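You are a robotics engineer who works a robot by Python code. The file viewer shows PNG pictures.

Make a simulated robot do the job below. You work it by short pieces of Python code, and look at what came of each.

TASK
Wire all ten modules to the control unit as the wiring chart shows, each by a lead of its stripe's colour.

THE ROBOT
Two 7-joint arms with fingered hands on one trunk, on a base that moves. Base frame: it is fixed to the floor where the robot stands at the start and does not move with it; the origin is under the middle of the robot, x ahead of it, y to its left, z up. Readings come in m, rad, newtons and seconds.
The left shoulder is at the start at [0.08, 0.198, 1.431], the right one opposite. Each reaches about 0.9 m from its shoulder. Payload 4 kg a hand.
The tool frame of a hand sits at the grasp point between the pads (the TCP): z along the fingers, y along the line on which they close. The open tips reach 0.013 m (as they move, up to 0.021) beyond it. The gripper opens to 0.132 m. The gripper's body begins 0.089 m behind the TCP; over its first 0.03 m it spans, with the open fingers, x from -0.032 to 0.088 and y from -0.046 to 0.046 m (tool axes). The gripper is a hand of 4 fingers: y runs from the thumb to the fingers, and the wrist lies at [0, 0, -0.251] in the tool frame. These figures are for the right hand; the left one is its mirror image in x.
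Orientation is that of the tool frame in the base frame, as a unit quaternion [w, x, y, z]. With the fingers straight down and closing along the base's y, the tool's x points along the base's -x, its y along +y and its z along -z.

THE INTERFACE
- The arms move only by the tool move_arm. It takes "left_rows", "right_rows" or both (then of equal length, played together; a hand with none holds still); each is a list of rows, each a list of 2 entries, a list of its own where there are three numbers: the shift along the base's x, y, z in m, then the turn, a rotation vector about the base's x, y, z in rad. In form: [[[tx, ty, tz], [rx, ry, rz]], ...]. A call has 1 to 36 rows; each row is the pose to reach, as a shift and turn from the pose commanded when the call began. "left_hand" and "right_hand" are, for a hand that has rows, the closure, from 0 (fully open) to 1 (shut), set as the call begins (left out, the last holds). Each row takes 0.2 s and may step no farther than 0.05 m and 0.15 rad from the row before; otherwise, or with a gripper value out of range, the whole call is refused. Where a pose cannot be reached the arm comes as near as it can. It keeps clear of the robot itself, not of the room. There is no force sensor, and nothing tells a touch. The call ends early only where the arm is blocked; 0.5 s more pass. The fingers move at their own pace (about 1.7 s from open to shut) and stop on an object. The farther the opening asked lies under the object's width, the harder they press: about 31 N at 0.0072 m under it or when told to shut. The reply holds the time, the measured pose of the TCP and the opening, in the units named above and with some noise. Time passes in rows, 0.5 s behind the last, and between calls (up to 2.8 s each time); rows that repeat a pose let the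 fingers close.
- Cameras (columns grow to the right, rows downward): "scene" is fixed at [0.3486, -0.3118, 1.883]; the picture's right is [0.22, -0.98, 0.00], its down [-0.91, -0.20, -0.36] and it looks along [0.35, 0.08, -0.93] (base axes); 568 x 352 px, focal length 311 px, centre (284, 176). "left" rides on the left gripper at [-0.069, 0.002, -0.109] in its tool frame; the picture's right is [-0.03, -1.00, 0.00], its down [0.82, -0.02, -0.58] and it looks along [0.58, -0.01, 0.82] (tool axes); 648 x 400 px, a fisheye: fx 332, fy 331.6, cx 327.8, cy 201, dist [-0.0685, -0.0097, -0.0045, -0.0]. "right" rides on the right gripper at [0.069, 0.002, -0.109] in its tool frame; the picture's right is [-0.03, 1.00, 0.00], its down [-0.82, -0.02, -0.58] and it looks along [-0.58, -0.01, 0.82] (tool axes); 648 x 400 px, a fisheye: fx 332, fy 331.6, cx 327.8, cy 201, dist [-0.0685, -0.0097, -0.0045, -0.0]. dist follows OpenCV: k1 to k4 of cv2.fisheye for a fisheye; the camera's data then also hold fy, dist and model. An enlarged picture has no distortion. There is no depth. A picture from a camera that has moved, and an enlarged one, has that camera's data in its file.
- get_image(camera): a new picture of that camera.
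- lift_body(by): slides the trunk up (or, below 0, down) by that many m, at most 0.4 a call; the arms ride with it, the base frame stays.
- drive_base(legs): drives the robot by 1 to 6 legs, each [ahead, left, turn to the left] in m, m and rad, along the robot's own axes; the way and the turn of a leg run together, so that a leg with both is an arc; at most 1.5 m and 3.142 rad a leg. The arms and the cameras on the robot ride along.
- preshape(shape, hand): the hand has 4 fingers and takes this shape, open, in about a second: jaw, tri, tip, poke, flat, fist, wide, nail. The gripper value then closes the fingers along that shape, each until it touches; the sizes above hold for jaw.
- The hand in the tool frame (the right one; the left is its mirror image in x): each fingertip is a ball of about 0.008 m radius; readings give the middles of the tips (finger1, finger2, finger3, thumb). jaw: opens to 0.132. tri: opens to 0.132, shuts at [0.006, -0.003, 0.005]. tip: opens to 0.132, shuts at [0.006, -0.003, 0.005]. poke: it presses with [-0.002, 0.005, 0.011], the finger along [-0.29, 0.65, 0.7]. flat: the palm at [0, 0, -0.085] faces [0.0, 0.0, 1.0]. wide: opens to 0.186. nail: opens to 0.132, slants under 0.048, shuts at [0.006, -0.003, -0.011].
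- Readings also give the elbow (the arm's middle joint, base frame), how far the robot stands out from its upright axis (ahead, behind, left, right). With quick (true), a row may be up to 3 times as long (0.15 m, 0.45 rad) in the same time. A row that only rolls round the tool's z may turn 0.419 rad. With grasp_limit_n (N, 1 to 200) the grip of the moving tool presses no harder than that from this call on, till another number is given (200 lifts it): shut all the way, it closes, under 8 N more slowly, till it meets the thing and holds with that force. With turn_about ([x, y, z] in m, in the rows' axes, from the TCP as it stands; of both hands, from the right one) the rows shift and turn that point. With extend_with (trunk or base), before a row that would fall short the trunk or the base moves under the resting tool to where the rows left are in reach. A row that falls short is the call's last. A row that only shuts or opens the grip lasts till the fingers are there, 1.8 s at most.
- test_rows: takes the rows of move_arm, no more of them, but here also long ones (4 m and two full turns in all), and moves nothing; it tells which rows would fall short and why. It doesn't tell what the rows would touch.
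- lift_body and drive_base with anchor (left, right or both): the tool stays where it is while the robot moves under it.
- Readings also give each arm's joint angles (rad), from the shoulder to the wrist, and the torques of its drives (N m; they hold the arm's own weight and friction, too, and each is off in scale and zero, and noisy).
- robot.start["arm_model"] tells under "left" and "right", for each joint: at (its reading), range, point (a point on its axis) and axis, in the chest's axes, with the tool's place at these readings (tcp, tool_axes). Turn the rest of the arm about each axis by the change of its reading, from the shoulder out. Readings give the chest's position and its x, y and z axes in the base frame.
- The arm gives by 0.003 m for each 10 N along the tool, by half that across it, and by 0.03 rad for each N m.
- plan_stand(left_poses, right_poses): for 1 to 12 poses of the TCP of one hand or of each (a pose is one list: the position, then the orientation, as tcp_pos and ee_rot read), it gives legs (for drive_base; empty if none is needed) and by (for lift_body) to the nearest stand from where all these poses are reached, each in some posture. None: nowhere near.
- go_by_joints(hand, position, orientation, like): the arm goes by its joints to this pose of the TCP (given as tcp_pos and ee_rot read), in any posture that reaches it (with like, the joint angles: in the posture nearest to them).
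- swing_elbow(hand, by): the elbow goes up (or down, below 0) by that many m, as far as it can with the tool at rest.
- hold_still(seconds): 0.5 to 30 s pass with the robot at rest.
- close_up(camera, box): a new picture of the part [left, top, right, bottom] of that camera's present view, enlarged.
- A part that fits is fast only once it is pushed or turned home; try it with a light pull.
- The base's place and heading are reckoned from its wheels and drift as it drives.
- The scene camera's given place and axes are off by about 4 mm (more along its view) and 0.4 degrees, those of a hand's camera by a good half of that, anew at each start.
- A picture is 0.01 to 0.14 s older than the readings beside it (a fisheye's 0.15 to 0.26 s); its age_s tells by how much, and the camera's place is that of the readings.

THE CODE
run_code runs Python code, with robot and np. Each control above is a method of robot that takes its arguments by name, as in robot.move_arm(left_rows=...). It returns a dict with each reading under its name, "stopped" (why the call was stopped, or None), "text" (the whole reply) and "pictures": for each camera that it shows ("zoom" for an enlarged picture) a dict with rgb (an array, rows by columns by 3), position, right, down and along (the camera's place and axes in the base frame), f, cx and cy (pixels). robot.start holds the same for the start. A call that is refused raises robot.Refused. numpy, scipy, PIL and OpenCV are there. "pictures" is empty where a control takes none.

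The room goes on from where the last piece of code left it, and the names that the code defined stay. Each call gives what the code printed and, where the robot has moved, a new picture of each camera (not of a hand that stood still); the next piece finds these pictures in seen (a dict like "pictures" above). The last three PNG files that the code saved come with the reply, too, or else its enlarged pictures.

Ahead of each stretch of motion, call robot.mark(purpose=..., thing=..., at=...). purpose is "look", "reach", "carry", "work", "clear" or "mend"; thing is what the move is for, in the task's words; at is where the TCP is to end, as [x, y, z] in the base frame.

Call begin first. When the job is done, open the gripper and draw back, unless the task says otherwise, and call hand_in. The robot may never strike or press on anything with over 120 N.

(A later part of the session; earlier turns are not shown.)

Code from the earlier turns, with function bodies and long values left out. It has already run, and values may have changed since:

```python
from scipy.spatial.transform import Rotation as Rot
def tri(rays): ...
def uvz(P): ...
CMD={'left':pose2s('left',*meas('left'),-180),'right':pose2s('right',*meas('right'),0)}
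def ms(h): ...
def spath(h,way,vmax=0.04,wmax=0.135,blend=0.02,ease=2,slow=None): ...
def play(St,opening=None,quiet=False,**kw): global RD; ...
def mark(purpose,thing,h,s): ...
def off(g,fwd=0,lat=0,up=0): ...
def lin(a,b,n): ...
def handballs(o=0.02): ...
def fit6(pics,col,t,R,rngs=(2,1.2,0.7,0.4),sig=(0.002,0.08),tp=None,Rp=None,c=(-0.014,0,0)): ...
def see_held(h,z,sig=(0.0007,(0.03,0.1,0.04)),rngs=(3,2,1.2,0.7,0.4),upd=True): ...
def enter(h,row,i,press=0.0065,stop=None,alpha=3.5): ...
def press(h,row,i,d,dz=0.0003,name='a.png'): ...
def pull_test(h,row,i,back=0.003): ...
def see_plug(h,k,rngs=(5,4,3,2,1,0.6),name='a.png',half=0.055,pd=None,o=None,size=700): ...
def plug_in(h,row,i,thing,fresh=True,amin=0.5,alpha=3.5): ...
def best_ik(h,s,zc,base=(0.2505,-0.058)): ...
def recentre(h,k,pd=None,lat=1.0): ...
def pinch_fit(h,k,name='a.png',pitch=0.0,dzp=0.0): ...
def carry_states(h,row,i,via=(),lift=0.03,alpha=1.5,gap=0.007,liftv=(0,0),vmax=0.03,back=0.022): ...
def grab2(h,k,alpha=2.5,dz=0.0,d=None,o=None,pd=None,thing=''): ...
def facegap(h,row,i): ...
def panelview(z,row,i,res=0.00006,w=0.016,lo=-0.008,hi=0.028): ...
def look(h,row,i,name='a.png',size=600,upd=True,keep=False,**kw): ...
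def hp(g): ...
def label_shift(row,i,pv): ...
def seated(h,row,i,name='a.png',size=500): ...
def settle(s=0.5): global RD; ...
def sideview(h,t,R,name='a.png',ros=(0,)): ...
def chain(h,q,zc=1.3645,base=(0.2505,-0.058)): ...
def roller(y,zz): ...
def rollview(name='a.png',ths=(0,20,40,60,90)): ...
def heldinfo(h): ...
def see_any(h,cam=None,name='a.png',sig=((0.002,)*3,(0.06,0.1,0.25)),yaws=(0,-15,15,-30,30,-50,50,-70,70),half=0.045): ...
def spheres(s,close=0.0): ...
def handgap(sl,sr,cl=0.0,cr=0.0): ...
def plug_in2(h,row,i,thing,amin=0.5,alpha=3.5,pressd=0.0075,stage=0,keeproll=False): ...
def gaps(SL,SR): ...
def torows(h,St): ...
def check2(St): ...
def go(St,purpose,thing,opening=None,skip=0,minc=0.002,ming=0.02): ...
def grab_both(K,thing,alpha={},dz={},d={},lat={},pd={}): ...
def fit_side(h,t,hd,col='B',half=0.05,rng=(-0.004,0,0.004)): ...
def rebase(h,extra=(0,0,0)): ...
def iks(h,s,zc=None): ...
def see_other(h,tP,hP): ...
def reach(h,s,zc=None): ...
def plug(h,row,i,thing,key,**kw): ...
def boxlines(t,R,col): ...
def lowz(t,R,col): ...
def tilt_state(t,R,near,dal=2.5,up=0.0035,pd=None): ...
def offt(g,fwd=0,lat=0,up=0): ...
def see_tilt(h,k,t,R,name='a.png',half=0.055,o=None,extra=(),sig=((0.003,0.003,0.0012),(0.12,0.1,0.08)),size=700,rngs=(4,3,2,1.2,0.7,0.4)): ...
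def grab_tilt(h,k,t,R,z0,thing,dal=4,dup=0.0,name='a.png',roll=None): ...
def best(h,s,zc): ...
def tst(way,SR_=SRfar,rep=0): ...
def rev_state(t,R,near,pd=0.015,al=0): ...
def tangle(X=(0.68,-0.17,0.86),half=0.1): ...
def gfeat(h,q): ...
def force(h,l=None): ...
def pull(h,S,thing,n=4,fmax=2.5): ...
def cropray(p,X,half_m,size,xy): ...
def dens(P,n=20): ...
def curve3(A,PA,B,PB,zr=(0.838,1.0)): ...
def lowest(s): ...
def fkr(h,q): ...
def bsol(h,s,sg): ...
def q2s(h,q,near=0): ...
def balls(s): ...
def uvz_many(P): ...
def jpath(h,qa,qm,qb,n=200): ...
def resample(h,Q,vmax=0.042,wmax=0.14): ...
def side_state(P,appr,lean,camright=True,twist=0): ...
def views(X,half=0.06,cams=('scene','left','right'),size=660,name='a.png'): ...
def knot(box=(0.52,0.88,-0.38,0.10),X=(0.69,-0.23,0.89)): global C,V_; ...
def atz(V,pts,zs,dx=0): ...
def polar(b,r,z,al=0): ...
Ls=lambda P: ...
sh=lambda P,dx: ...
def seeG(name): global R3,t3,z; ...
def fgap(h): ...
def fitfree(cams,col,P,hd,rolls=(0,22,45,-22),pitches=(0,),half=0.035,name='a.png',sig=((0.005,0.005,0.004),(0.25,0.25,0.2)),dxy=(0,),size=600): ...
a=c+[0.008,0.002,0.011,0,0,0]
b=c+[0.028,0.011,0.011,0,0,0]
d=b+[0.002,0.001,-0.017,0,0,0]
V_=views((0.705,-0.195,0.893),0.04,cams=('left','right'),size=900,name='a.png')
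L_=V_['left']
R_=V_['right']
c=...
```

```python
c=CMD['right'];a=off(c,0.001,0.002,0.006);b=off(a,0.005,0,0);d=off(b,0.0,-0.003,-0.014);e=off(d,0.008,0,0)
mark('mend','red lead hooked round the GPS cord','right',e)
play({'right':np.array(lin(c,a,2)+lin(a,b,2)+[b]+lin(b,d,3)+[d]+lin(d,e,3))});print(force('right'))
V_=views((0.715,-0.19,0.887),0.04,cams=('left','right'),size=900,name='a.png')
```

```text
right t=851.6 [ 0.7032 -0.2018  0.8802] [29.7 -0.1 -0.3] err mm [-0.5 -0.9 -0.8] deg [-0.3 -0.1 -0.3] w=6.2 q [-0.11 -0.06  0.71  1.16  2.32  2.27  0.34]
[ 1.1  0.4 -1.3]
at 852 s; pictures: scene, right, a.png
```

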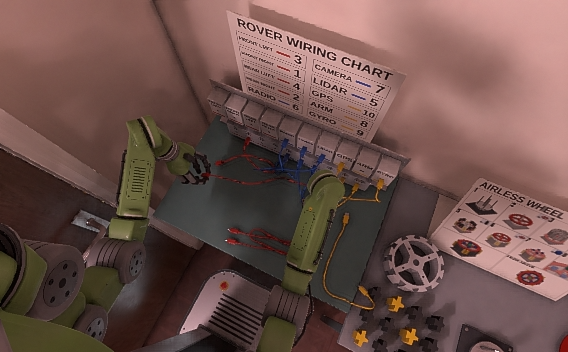

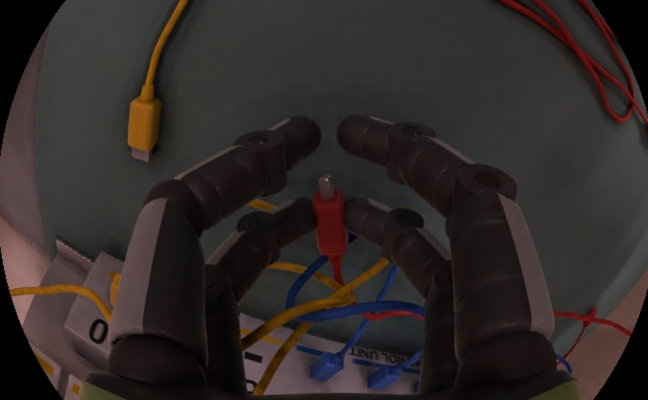

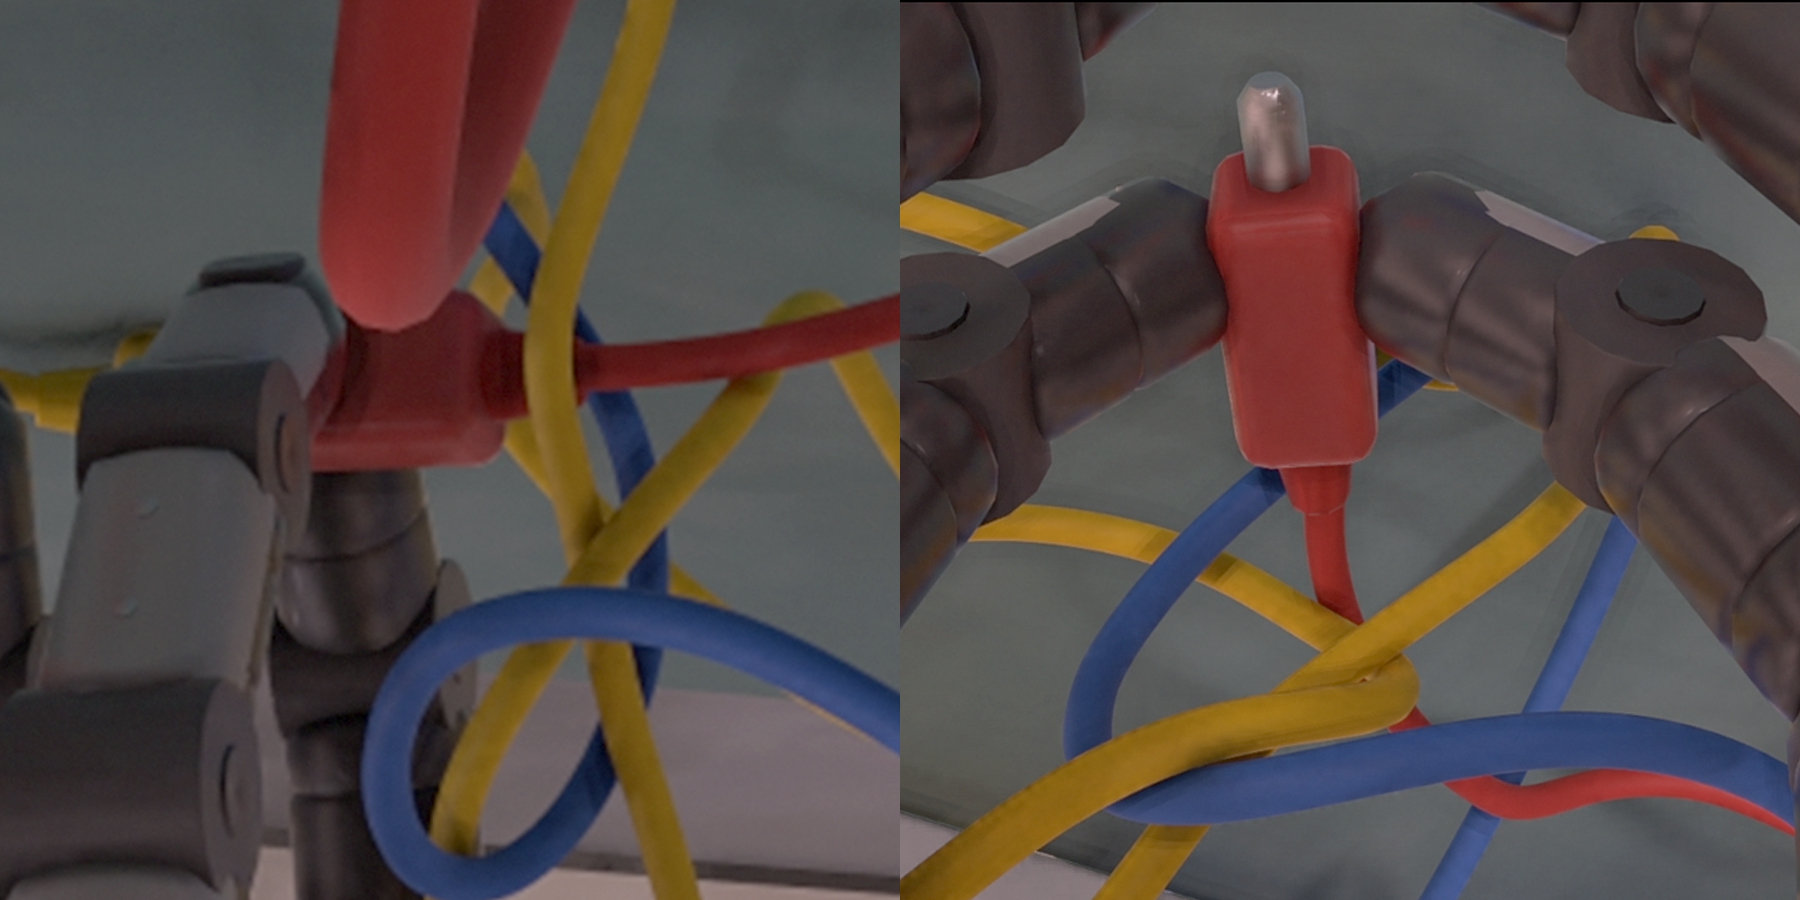

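```python
L_=V_['left'];R_=V_['right']
print('Y3u');c=curve3(R_,sh([(1570,497),(1500,555),(1430,602),(1360,648),(1290,695)],900),L_,[(650,10),(605,150),(565,260),(548,350),(555,440),(580,540),(605,660),(640,780),(675,890)])
print('Y3l');c=curve3(R_,sh([(1450,385),(1385,360)],900),L_,[(520,160),(500,260),(490,300),(510,420),(550,480),(690,590)])
print('B3l');c=curve3(R_,sh([(1410,385),(1385,400),(1265,485),(1200,545),(1130,630),(1090,730)],900),L_,[(495,220),(530,270),(585,335),(625,430),(645,530),(645,670),(610,760),(550,850)])
print('R4');c=curve3(R_,sh([(1325,515),(1333,590),(1405,720),(1470,790)],900),L_,[(520,378),(600,366),(720,358),(820,338),(895,315)])
print('rear top edge',uvz(tri([cropray(*R_,(1312-900,465)),cropray(*L_,(490,452))])[0]))
print('Y2');c=curve3(R_,sh([(1030,520),(1150,540),(1250,590),(1340,635),(1400,680),(1350,712),(1200,735),(1050,805)],900),L_,[(890,450),(850,370),(805,305),(770,350),(720,430),(650,505),(580,590),(510,690),(460,810)])
print('B3u');c=curve3(R_,sh([(1130,805),(1250,785),(1400,762),(1550,735),(1700,750),(1790,790)],900),L_,[(480,880),(400,840),(385,740),(450,650),(580,612),(720,635),(890,720)])
```

```text
Y3u
   (670, 497) [array([ 0.7187, -0.1622,  0.8766])]
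   (600, 555) [array([ 0.7193, -0.1714,  0.8877])]
   (530, 602) [array([ 0.7225, -0.1776,  0.8934])]
   (460, 648) [array([ 0.7258, -0.1831,  0.8983])]
   (390, 695) [array([ 0.7288, -0.1885,  0.9033])]
Y3l
   (550, 385) [array([ 0.7168, -0.1767,  0.8696])]
   (485, 360) [array([ 0.7184, -0.1832,  0.8676])]
B3l
   (510, 385) [array([ 0.7178, -0.1809,  0.8708])]
   (485, 400) [array([ 0.7198, -0.1827,  0.872 ])]
   (365, 485) [array([ 0.7295, -0.1909,  0.8789])]
   (300, 545) [array([ 0.7337, -0.1955,  0.8855])]
   (230, 630) [array([ 0.7364, -0.2007,  0.8955])]
   (190, 730) [array([ 0.7335, -0.2044,  0.9095])]
R4
   (425, 515) [array([ 0.7295, -0.1842,  0.8799])]
   (433, 590) [array([ 0.7385, -0.1782,  0.88  ])]
   (505, 720) []
   (570, 790) []
rear top edge [ 0.7191 -0.1916  0.8863]
Y2
   (130, 520) [array([ 0.7564, -0.2058,  0.8682]), array([ 0.7372, -0.2114,  0.8866])]
   (250, 540) [array([ 0.7508, -0.1939,  0.8704]), array([ 0.7453, -0.196 ,  0.8757])]
   (350, 590) [array([ 0.7478, -0.1831,  0.8752]), array([ 0.7402, -0.1869,  0.8824])]
   (440, 635) [array([ 0.7452, -0.1737,  0.8792]), array([ 0.7326, -0.1812,  0.8913])]
   (500, 680) [array([ 0.7442, -0.1672,  0.8832]), array([ 0.7239, -0.1805,  0.9022])]
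   (450, 712) [array([ 0.748 , -0.1711,  0.8862]), array([ 0.719 , -0.1885,  0.9116])]
   (300, 735) []
   (150, 805) []
B3u
   (230, 805) [array([ 0.7493, -0.1939,  0.9033])]
   (350, 785) [array([ 0.7192, -0.1971,  0.9212]), array([ 0.7412, -0.1858,  0.9035])]
   (500, 762) [array([ 0.7115, -0.1891,  0.9212]), array([ 0.7304, -0.1768,  0.9049])]
   (650, 735) [array([ 0.7074, -0.1787,  0.9181]), array([ 0.7181, -0.1698,  0.9077])]
   (800, 750) [array([ 0.7075, -0.1642,  0.9141]), array([ 0.709 , -0.1626,  0.9125])]
   (890, 790) [array([ 0.7052, -0.1582,  0.917 ]), array([ 0.7077, -0.1554,  0.9145])]
at 852 s; pictures: none, as the robot has not moved
```

```python
c=CMD['right'];a=off(c,-0.003,0.001,0.002);a2=off(a,0,0,0.014);b=off(a2,0.009,0,0)
mark('mend','red lead hooked round the GPS cord','right',b)
play({'right':np.array([a]+lin(a,a2,3)+lin(a2,b,3))});print(force('right'))
V_=views((0.72,-0.188,0.893),0.04,cams=('left','right'),size=900,name='a.png')
```

```text
right t=854.1 [ 0.7066 -0.1979  0.897 ] [29.7 -0.1 -0.2] err mm [-1.7 -0.9 -0. ] deg [-0.3 -0.1 -0.2] w=6.1 q [-0.11 -0.06  0.75  1.14  2.28  2.33  0.3 ]
[ 0.7  0.2 -0.6]
at 855 s; pictures: scene, right, a.png
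```

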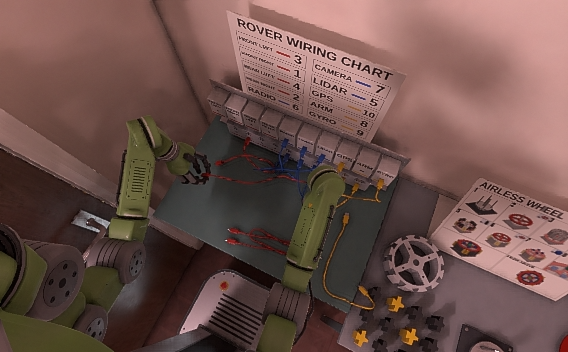

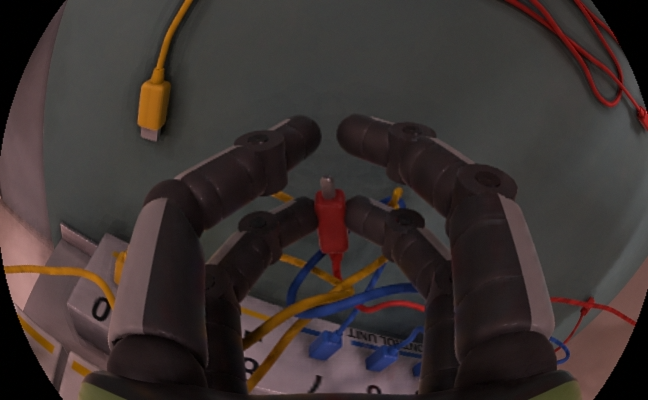

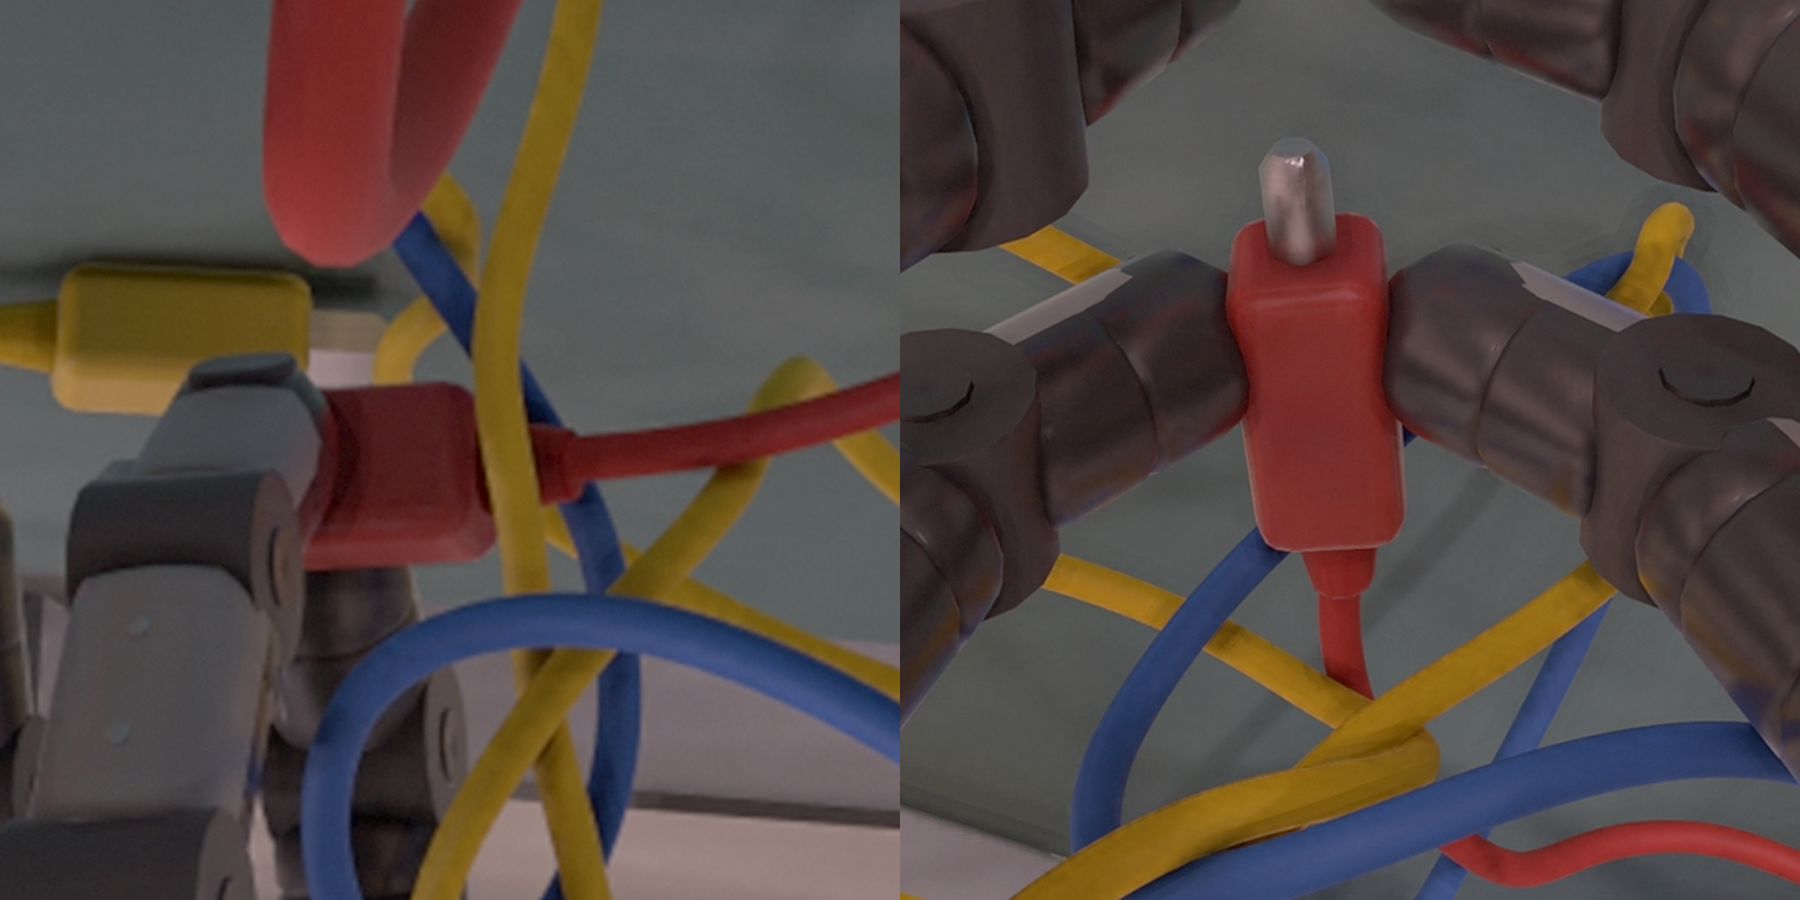

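```python
c=CMD['right'];e=c+[0.0025,0.0015,-0.017,0,30,0]
S=spath('right',[e],wmax=0.07,ease=1);print(len(S),lowest(e))
go({'right':S},'mend','red lead hooked round the GPS cord');print(force('right'))
V_=views((0.72,-0.188,0.893),0.04,cams=('left','right'),size=900,name='a.png')
```

```text
9 0.8534999999999999
right t=860.3 [ 0.7098 -0.1969  0.8821] [30.1 28.1 -0.2] err mm [-1.  -1.4  2.1] deg [ 0.1 -1.9 -0.2] w=6.2 q [ 0.03 -0.24  0.41  1.66  2.88  1.68  0.52]
[-0.8 -0.1 -1.1]
at 861 s; pictures: scene, right, a.png
```

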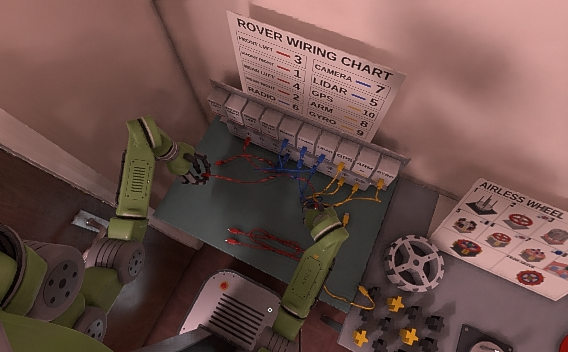

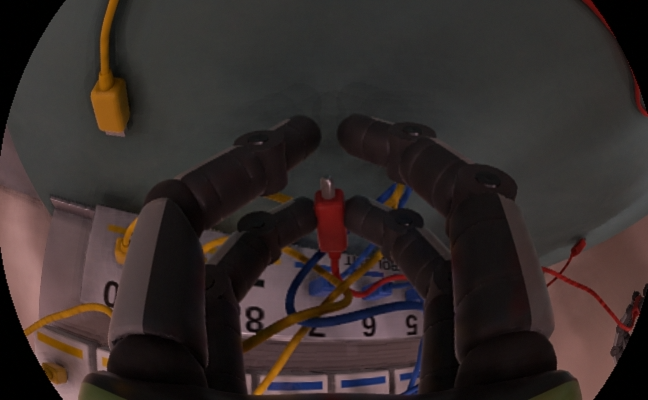

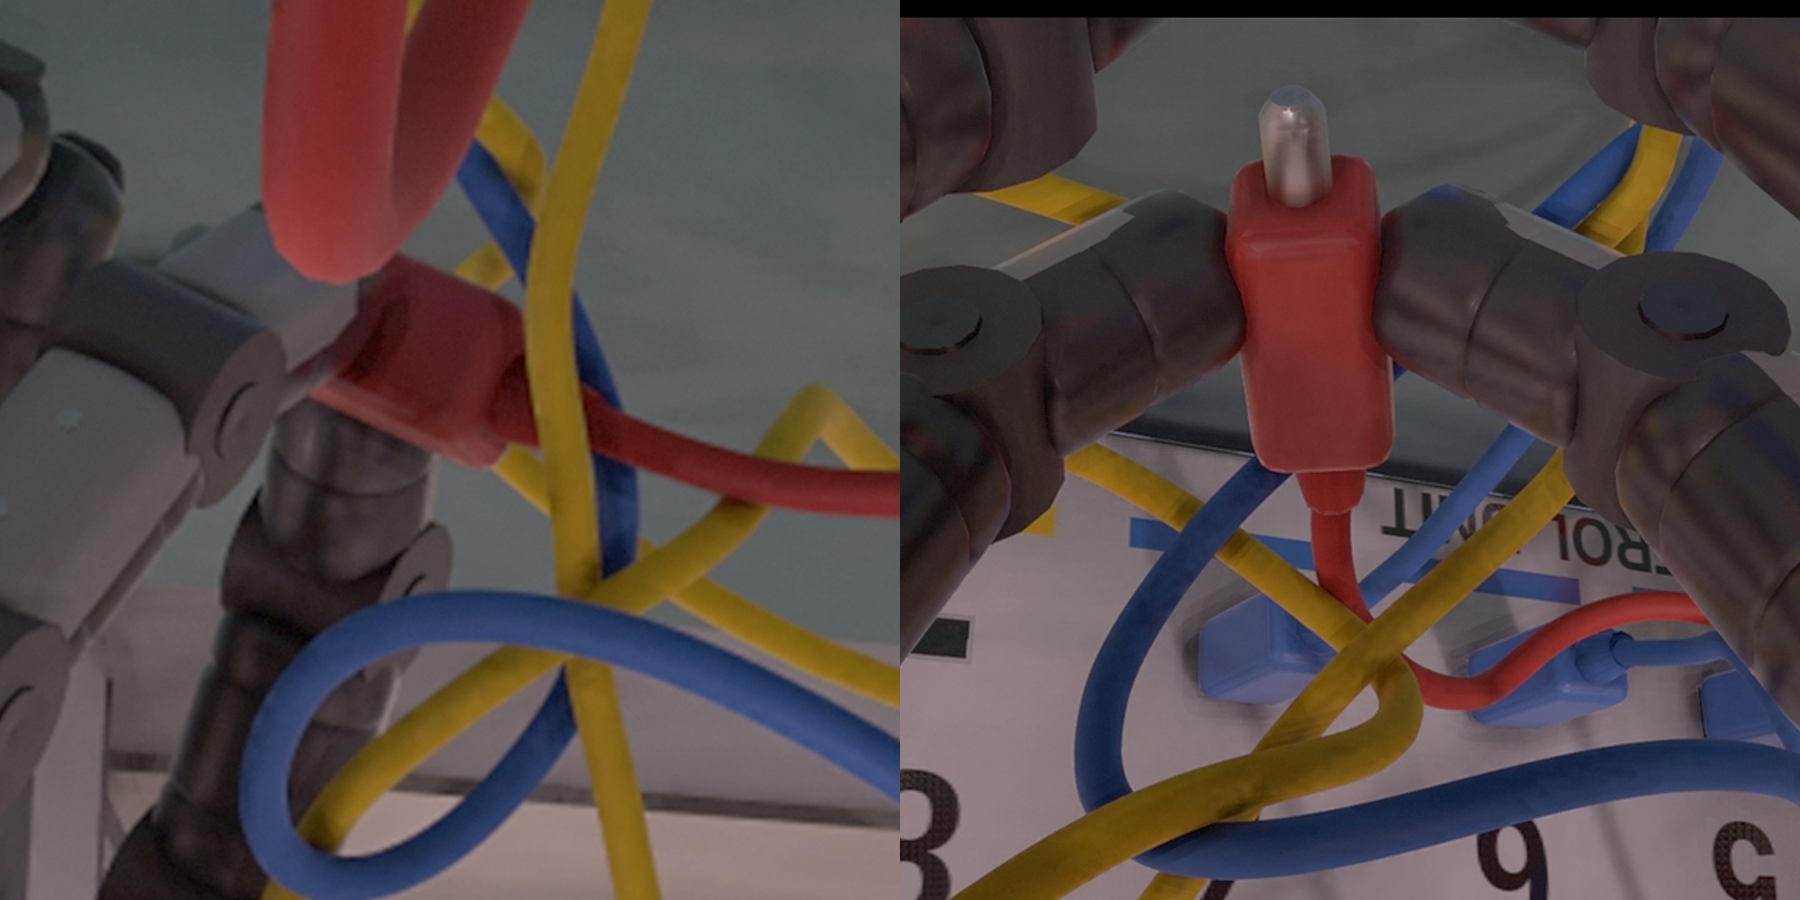

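```python
c=CMD['right'];a=off(c,-0.010,0.001,0.004);b=off(a,0.0,0.001,0.021)
mark('mend','red lead hooked round the GPS cord','right',b)
play({'right':np.array(lin(c,a,2)+lin(a,b,4))});print(force('right'))
V_=views((0.715,-0.188,0.905),0.04,cams=('left','right'),size=900,name='a.png')
```

```text
right t=863.0 [ 0.7005 -0.1998  0.9057] [29.9 28.  -0.3] err mm [-0.7 -1.   0.7] deg [-0.1 -2.  -0.3] w=5.7 q [ 0.04 -0.29  0.47  1.72  2.84  1.78  0.48]
[-0.   0.5 -2.5]
at 863 s; pictures: scene, right, a.png
```

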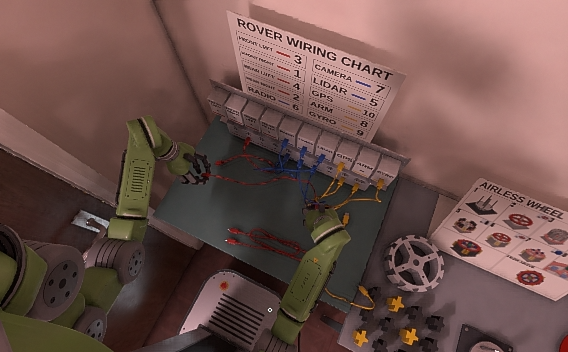

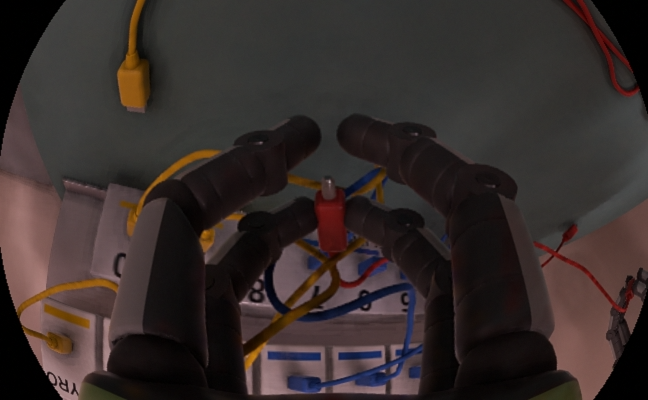

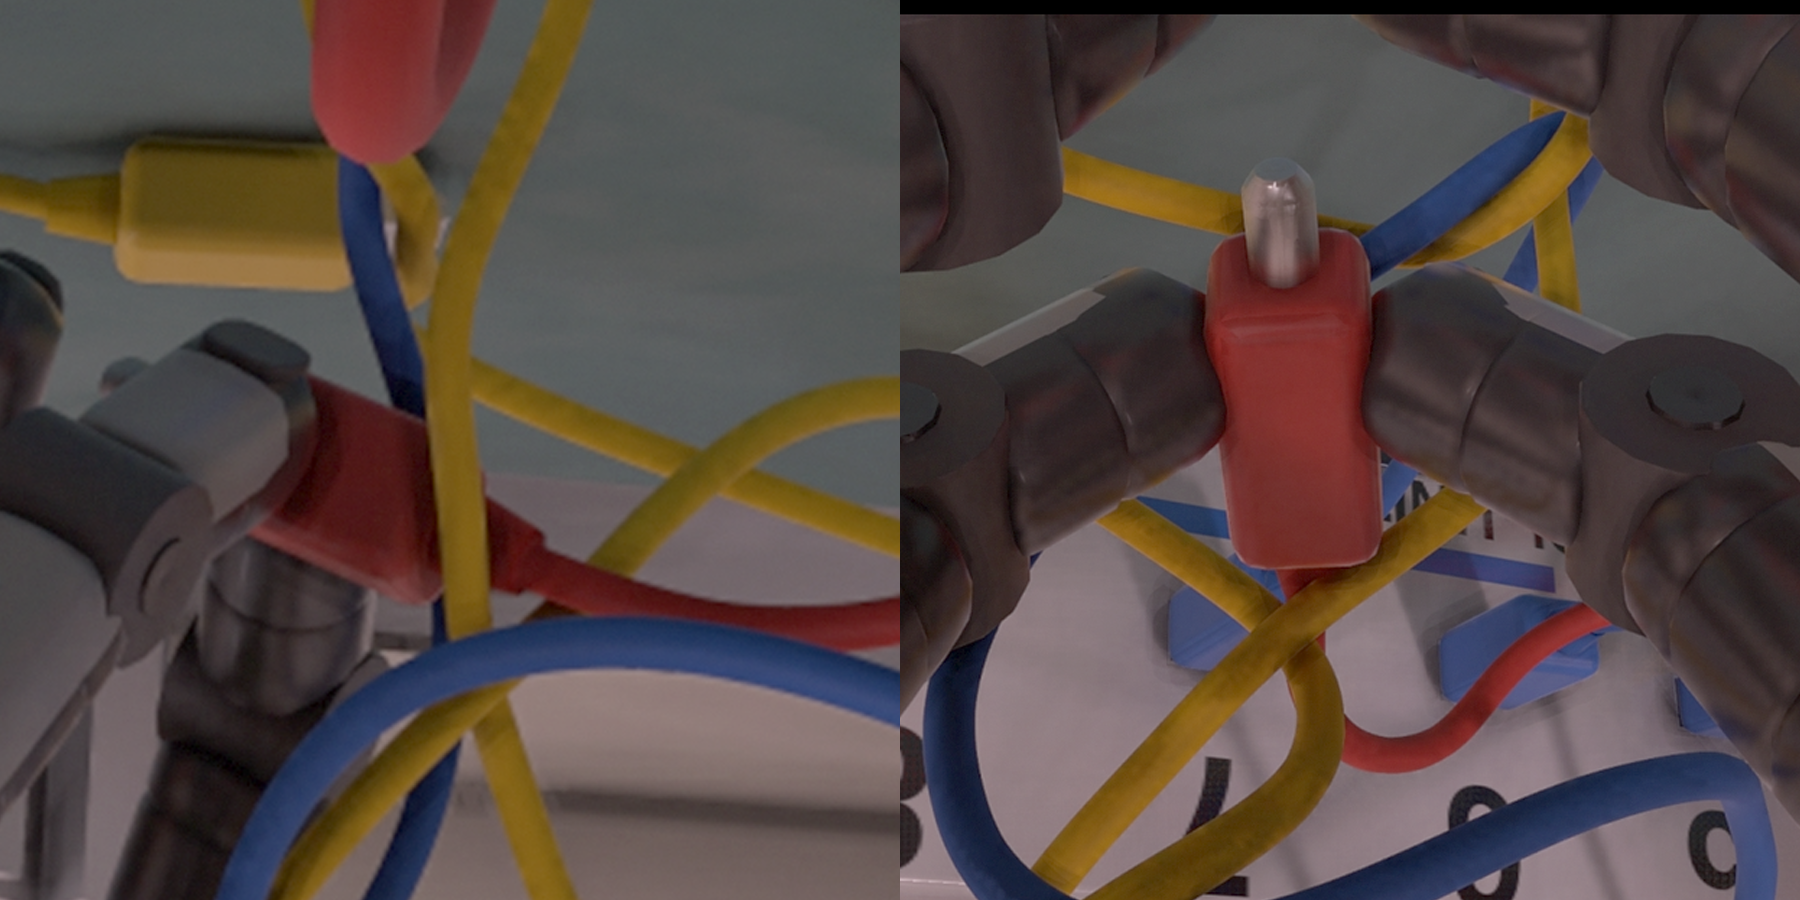

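```python
L_=V_['left'];R_=V_['right']
print('Y3u');c=curve3(R_,sh([(1557,290),(1470,500),(1400,545),(1320,605),(1230,690),(1150,775)],900),L_,[(570,10),(510,150),(465,260),(448,380),(458,500),(468,620),(500,730),(550,890)])
print('B3l');c=curve3(R_,sh([(1540,135),(1450,200),(1380,250),(1030,560),(960,680),(960,780)],900),L_,[(358,170),(370,270),(402,390),(430,520),(440,640),(438,780),(385,895)])
print('rear top edge',uvz(tri([cropray(*R_,(1305-900,567)),cropray(*L_,(425,590))])[0]))
print('Y2');c=curve3(R_,sh([(1120,515),(1200,565),(1260,610),(1315,690),(1290,790),(1150,885)],900),L_,[(895,395),(800,410),(700,475),(620,555),(540,630),(460,710),(370,790),(290,890)])
print('R4');c=curve3(R_,sh([(1300,580),(1305,680),(1350,745),(1400,757)],900),L_,[(500,545),(545,565),(620,595),(750,625),(895,622)])
```

```text
Y3u
   (657, 290) [array([ 0.7149, -0.163 ,  0.8832])]
   (570, 500) [array([ 0.7126, -0.1769,  0.9086])]
   (500, 545) [array([ 0.7149, -0.1831,  0.913 ])]
   (420, 605) [array([ 0.7175, -0.1899,  0.9187])]
   (330, 690) [array([ 0.722 , -0.1962,  0.9257])]
   (250, 775) [array([ 0.7263, -0.2015,  0.9325])]
B3l
   (640, 135) []
   (550, 200) [array([ 0.7047, -0.1827,  0.8831])]
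   (480, 250) [array([ 0.7074, -0.1888,  0.8886])]
   (130, 560) [array([ 0.7215, -0.2149,  0.9171])]
   (60, 680) [array([ 0.7218, -0.2201,  0.9276])]
   (60, 780) []
rear top edge [ 0.7144 -0.1929  0.9163]
Y2
   (220, 515) [array([ 0.7381, -0.1999,  0.9057])]
   (300, 565) [array([ 0.7322, -0.1942,  0.9115])]
   (360, 610) [array([ 0.7268, -0.1907,  0.9168])]
   (415, 690) [array([ 0.7175, -0.1906,  0.9262])]
   (390, 790) [array([ 0.7071, -0.1989,  0.937 ])]
   (250, 885) []
R4
   (400, 580) [array([ 0.7243, -0.188 ,  0.9144])]
   (405, 680) [array([ 0.7369, -0.1804,  0.9196])]
   (450, 745) []
   (500, 757) [array([ 0.7472, -0.1633,  0.9235])]
at 863 s; pictures: none, as the robot has not moved
```

```python
c=CMD['right'];a=off(c,0.003,0,0);b=off(a,0.0,-0.001,-0.014);d=off(b,0.012,0.0,0.001)
mark('mend','red lead hooked round the GPS cord','right',d)
play({'right':np.array([a]+lin(a,b,3)+[b]+lin(b,d,4))});print(force('right'))
V_=views((0.722,-0.186,0.898),0.04,cams=('left','right'),size=900,name='a.png')
```

```text
right t=865.1 [ 0.7142 -0.1918  0.8936] [30.  28.  -0.2] err mm [-0.4  0.4  1.6] deg [-0.  -2.  -0.2] w=6.2 q [ 0.02 -0.24  0.44  1.66  2.86  1.73  0.52]
[ 0.3  0.2 -2.5]
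at 865 s; pictures: scene, right, a.png
```

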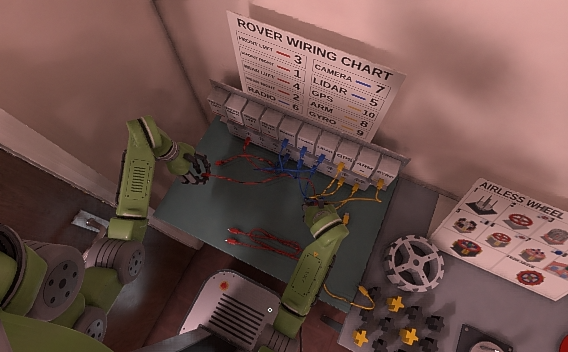

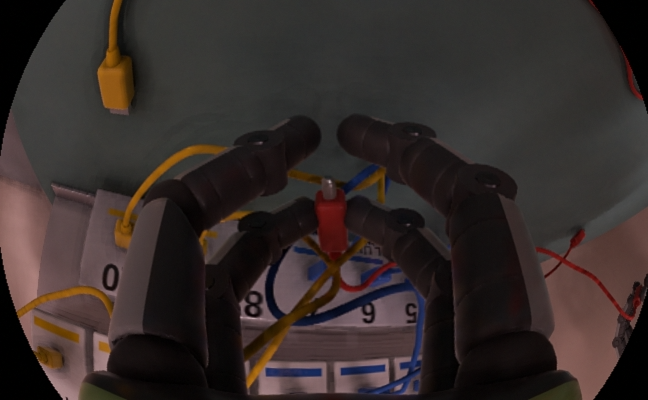

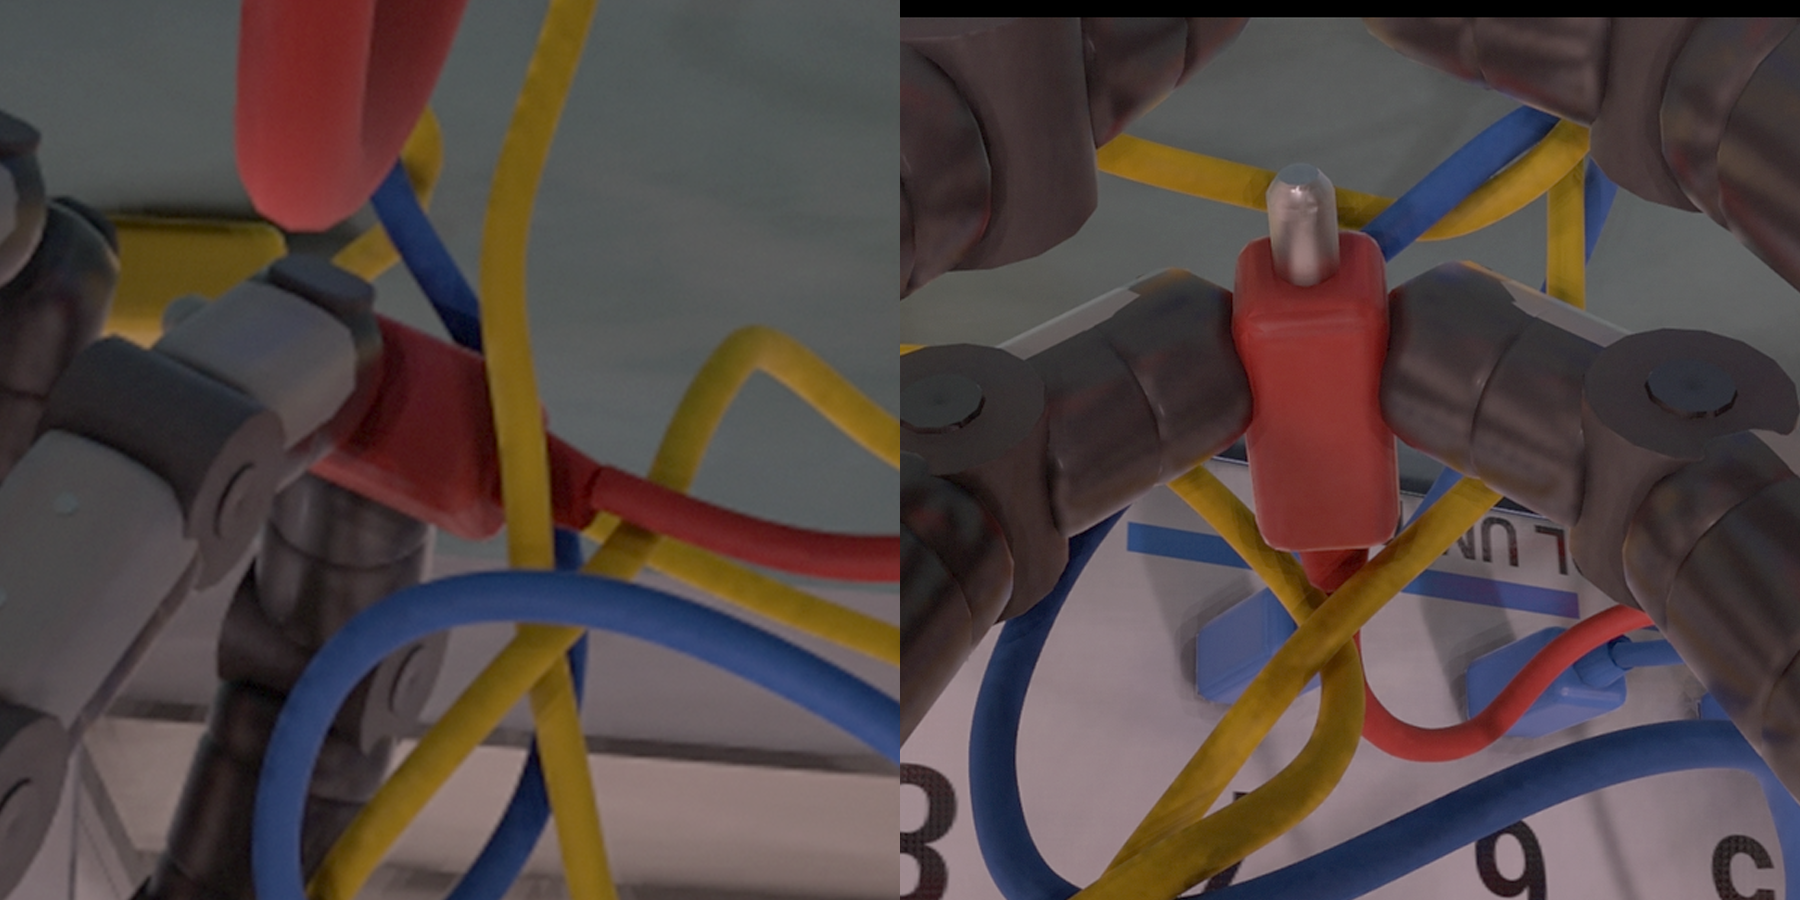

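```python
c=CMD['right']
for al,ro in((25,-35),(20,-35),(15,-35)):
    e=off(c,-0.016,0,0.006);e[4]=al;e[5]=ro;print(al,ro,check2({'right':spath('right',[e])})[:200],lowest(e))
e=off(c,-0.016,0,0.007);e[4]=20;e[5]=-35
S=spath('right',[e],wmax=0.08,ease=1)
go({'right':S},'mend','red lead hooked round the GPS cord');settle();print(force('right'))
V_=views((0.712,-0.19,0.90),0.04,cams=('left','right'),size=900,name='a.png')
```

```text
25 -35 every row is in reach
right fingertips at the last pose, as now bent (base frame): [[0.608, -0.35, 0.88], [0.64, -0.34, 0.893], [0.64, -0.359, 0.905], [0.608, -0.368, 0.891]] 0.8644608272326193
20 -35 every row is in reach
right fingertips at the last pose, as now bent (base frame): [[0.606, -0.35, 0.882], [0.639, -0.34, 0.893], [0.641, -0.359, 0.905], [0.608, -0.369, 0.894]] 0.8670004480455261
15 -35 every row is in reach
right fingertips at the last pose, as now bent (base frame): [[0.605, -0.35, 0.885], [0.639, -0.34, 0.893], [0.641, -0.359, 0.906], [0.607, -0.369, 0.897]] 0.8697113040344073
right t=868.2 [ 0.7013 -0.2024  0.9006] [ 28.8  18.3 -34.9] err mm [ 0.5 -2.3  1.6] deg [-1.2 -1.7  0.1] w=6.2 q [-0.44 -0.26  0.44  1.64  2.    1.77  1.02]
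[-3.1  0.2  2.4]
at 869 s; pictures: scene, right, a.png
```

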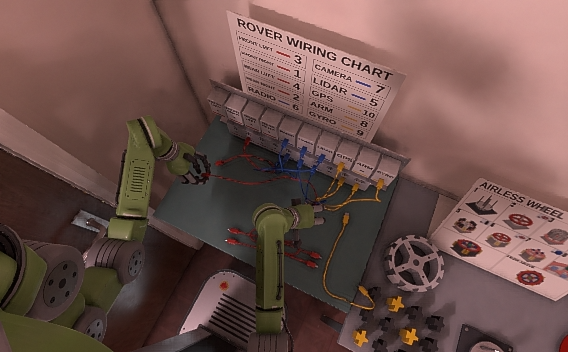

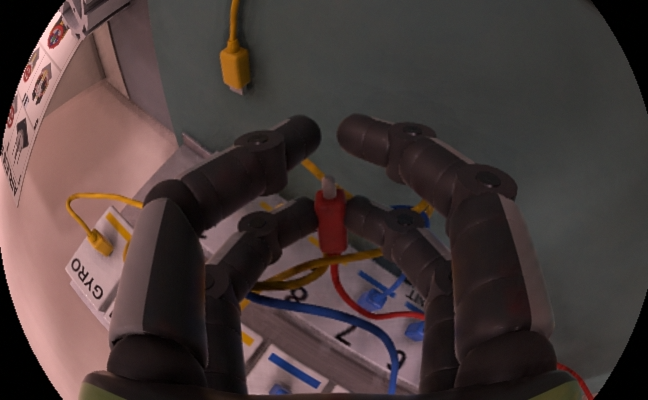

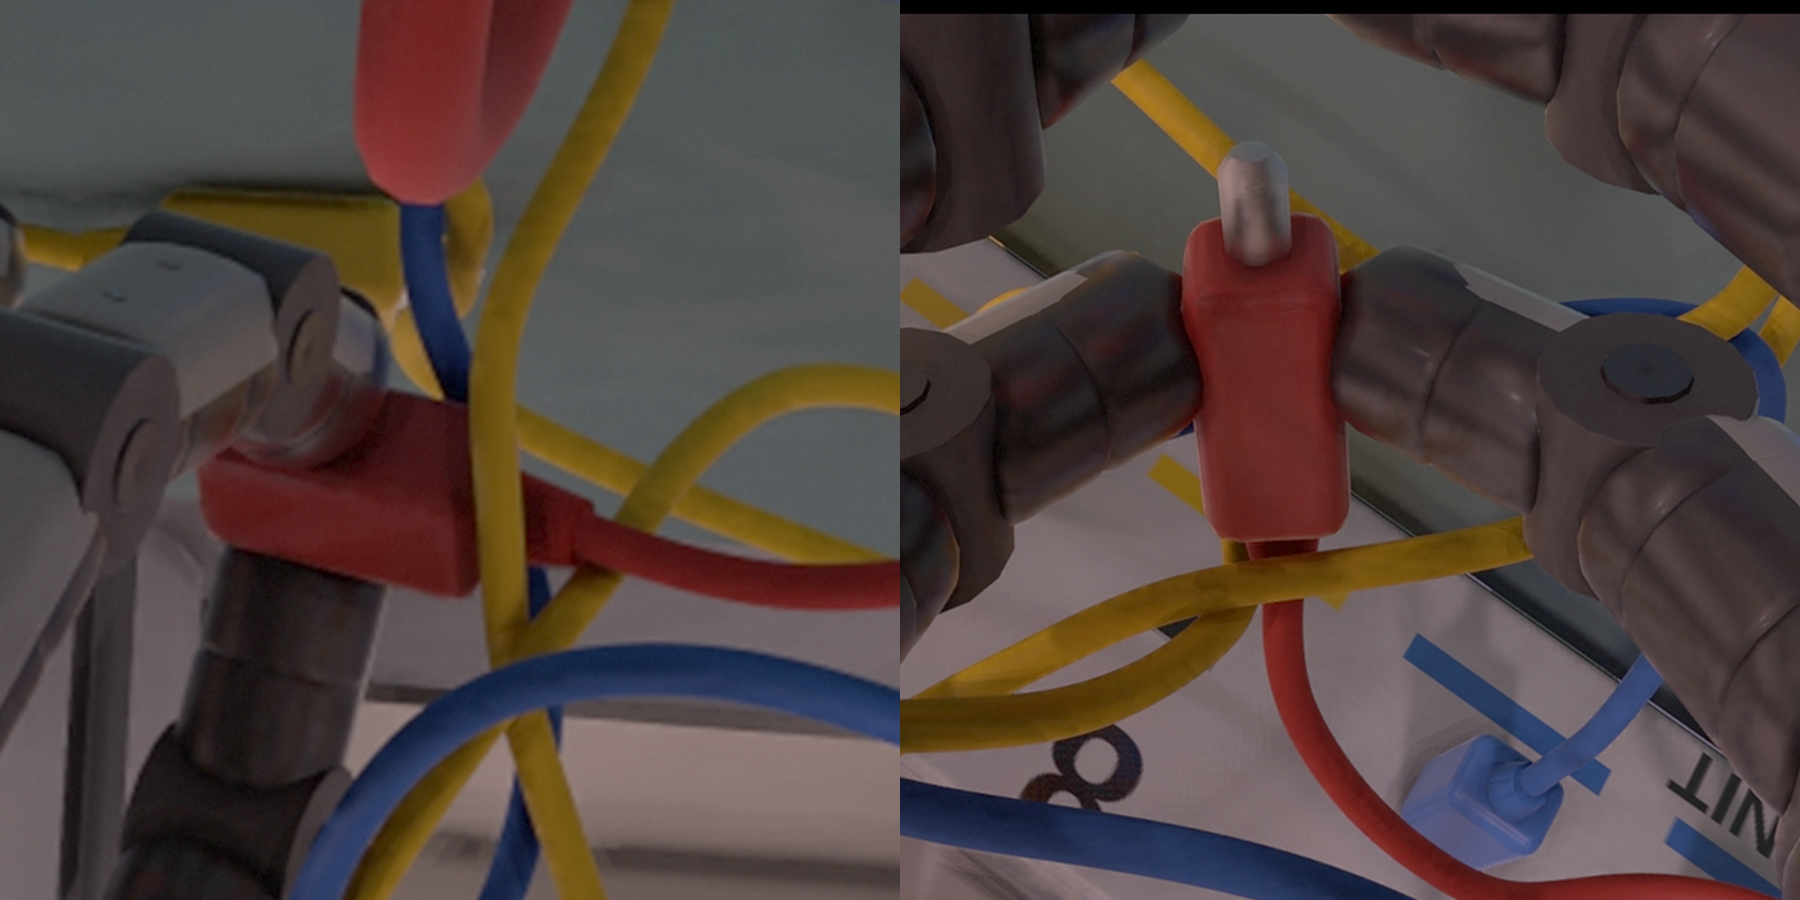

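```python
L_=V_['left'];R_=V_['right']
def c3(A,PA,B,PB):
    RB_=[cropray(*B,xy) for xy in dens(PB)];ob=RB_[0][0];DB=np.array([d for o,d in RB_]);out=[]
    for xy in PA:
        o,d=cropray(*A,xy);n=np.cross(ob-o,d);n/=np.linalg.norm(n);s=DB@n;k=np.where(s[:-1]*s[1:]<=0)[0]
        out+=[uvz(tri([(o,d),(ob,DB[j])])[0]) for j in k]
    return np.array(out)
boot=uvz(tri([cropray(*R_,(1284-900,590)),cropray(*L_,(583,535))])[0]);m=ms('right')
rt=uvz(tri([cropray(*R_,(1275-900,538)),cropray(*L_,(472,550))])[0]);print(boot,rt,m)
Rh=Rot.from_euler('ZYX',[m[3],-m[4],m[5]],degrees=True).as_matrix()
loc=lambda P:((np.atleast_2d(P)-m[:3])@Rh*1000).round(1)
print('boot',loc(boot),'reartop',loc(rt))
print('Y3u',loc(c3(R_,sh([(1520,540),(1430,555),(1340,572),(1250,583),(1160,597),(1080,635),(1000,678)],900),L_,[(650,10),(580,150),(515,280),(495,390),(500,520),(510,650),(545,780),(585,895)])))
print('Y2',loc(c3(R_,sh([(1170,470),(1200,497),(1235,548),(1235,610),(1190,660),(1100,700),(1000,722)],900),L_,[(895,392),(800,388),(720,430),(655,500),(590,590),(520,665),(450,750),(380,860)])))
print('B3l',loc(c3(R_,sh([(1760,370),(1700,315),(1600,305),(1185,430)],900),L_,[(422,210),(428,300),(455,380),(500,480),(538,580),(545,700),(525,800),(495,895)])))
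print('R4',loc(c3(R_,sh([(1284,620),(1290,700),(1340,785),(1420,855)],900),L_,[(590,537),(680,568),(780,585),(895,585)])))
```

```text
[ 0.7239 -0.1869  0.9087] [ 0.7147 -0.1909  0.9091] [  0.7013  -0.2023   0.9006  28.7553  18.3246 -34.932 ]
boot [[28.5  2.7  0.8]] reartop [[19.1  1.5  4.2]]
Y3u [[ 21.5  22.8   3.2]
 [ 21.7  14.7   4.6]
 [ 22.5   6.6   5.8]
 [ 23.1  -1.3   6.2]
 [ 24.4  -9.4   6.5]
 [ 27.2 -16.6   8.1]
 [ 30.7 -23.9   9.7]]
Y2 [[ 25.7  -9.2 -11.6]
 [ 27.1  -6.3  -9.1]
 [ 28.5  -2.8  -3.6]
 [ 27.1  -2.8   5.6]
 [ 23.4  -6.5  14.8]
 [ 19.8 -13.2  21.8]]
B3l [[18.1 -7.3 -8.7]]
R4 [[36.   1.7 -1.3]
 [52.   2.1 -5. ]]
at 869 s; pictures: none, as the robot has not moved
```

```python
c=CMD['right'];a=offt(c,0.0,0.008,-0.007);b=offt(a,0.006,0,0)
mark('mend','red lead hooked round the GPS cord','right',b)
play({'right':np.array(lin(c,a,3)+[a]+lin(a,b,3))});print(force('right'))
V_=views((0.718,-0.185,0.893),0.04,cams=('left','right'),size=900,name='a.png')
```

```text
right t=870.7 [ 0.7075 -0.1959  0.893 ] [ 28.8  18.3 -34.9] err mm [ 0.  -2.6  1.7] deg [-1.2 -1.7  0.1] w=6.2 q [-0.46 -0.23  0.42  1.6   2.    1.75  1.05]
[-3.5  0.2  2.5]
at 871 s; pictures: scene, right, a.png
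```

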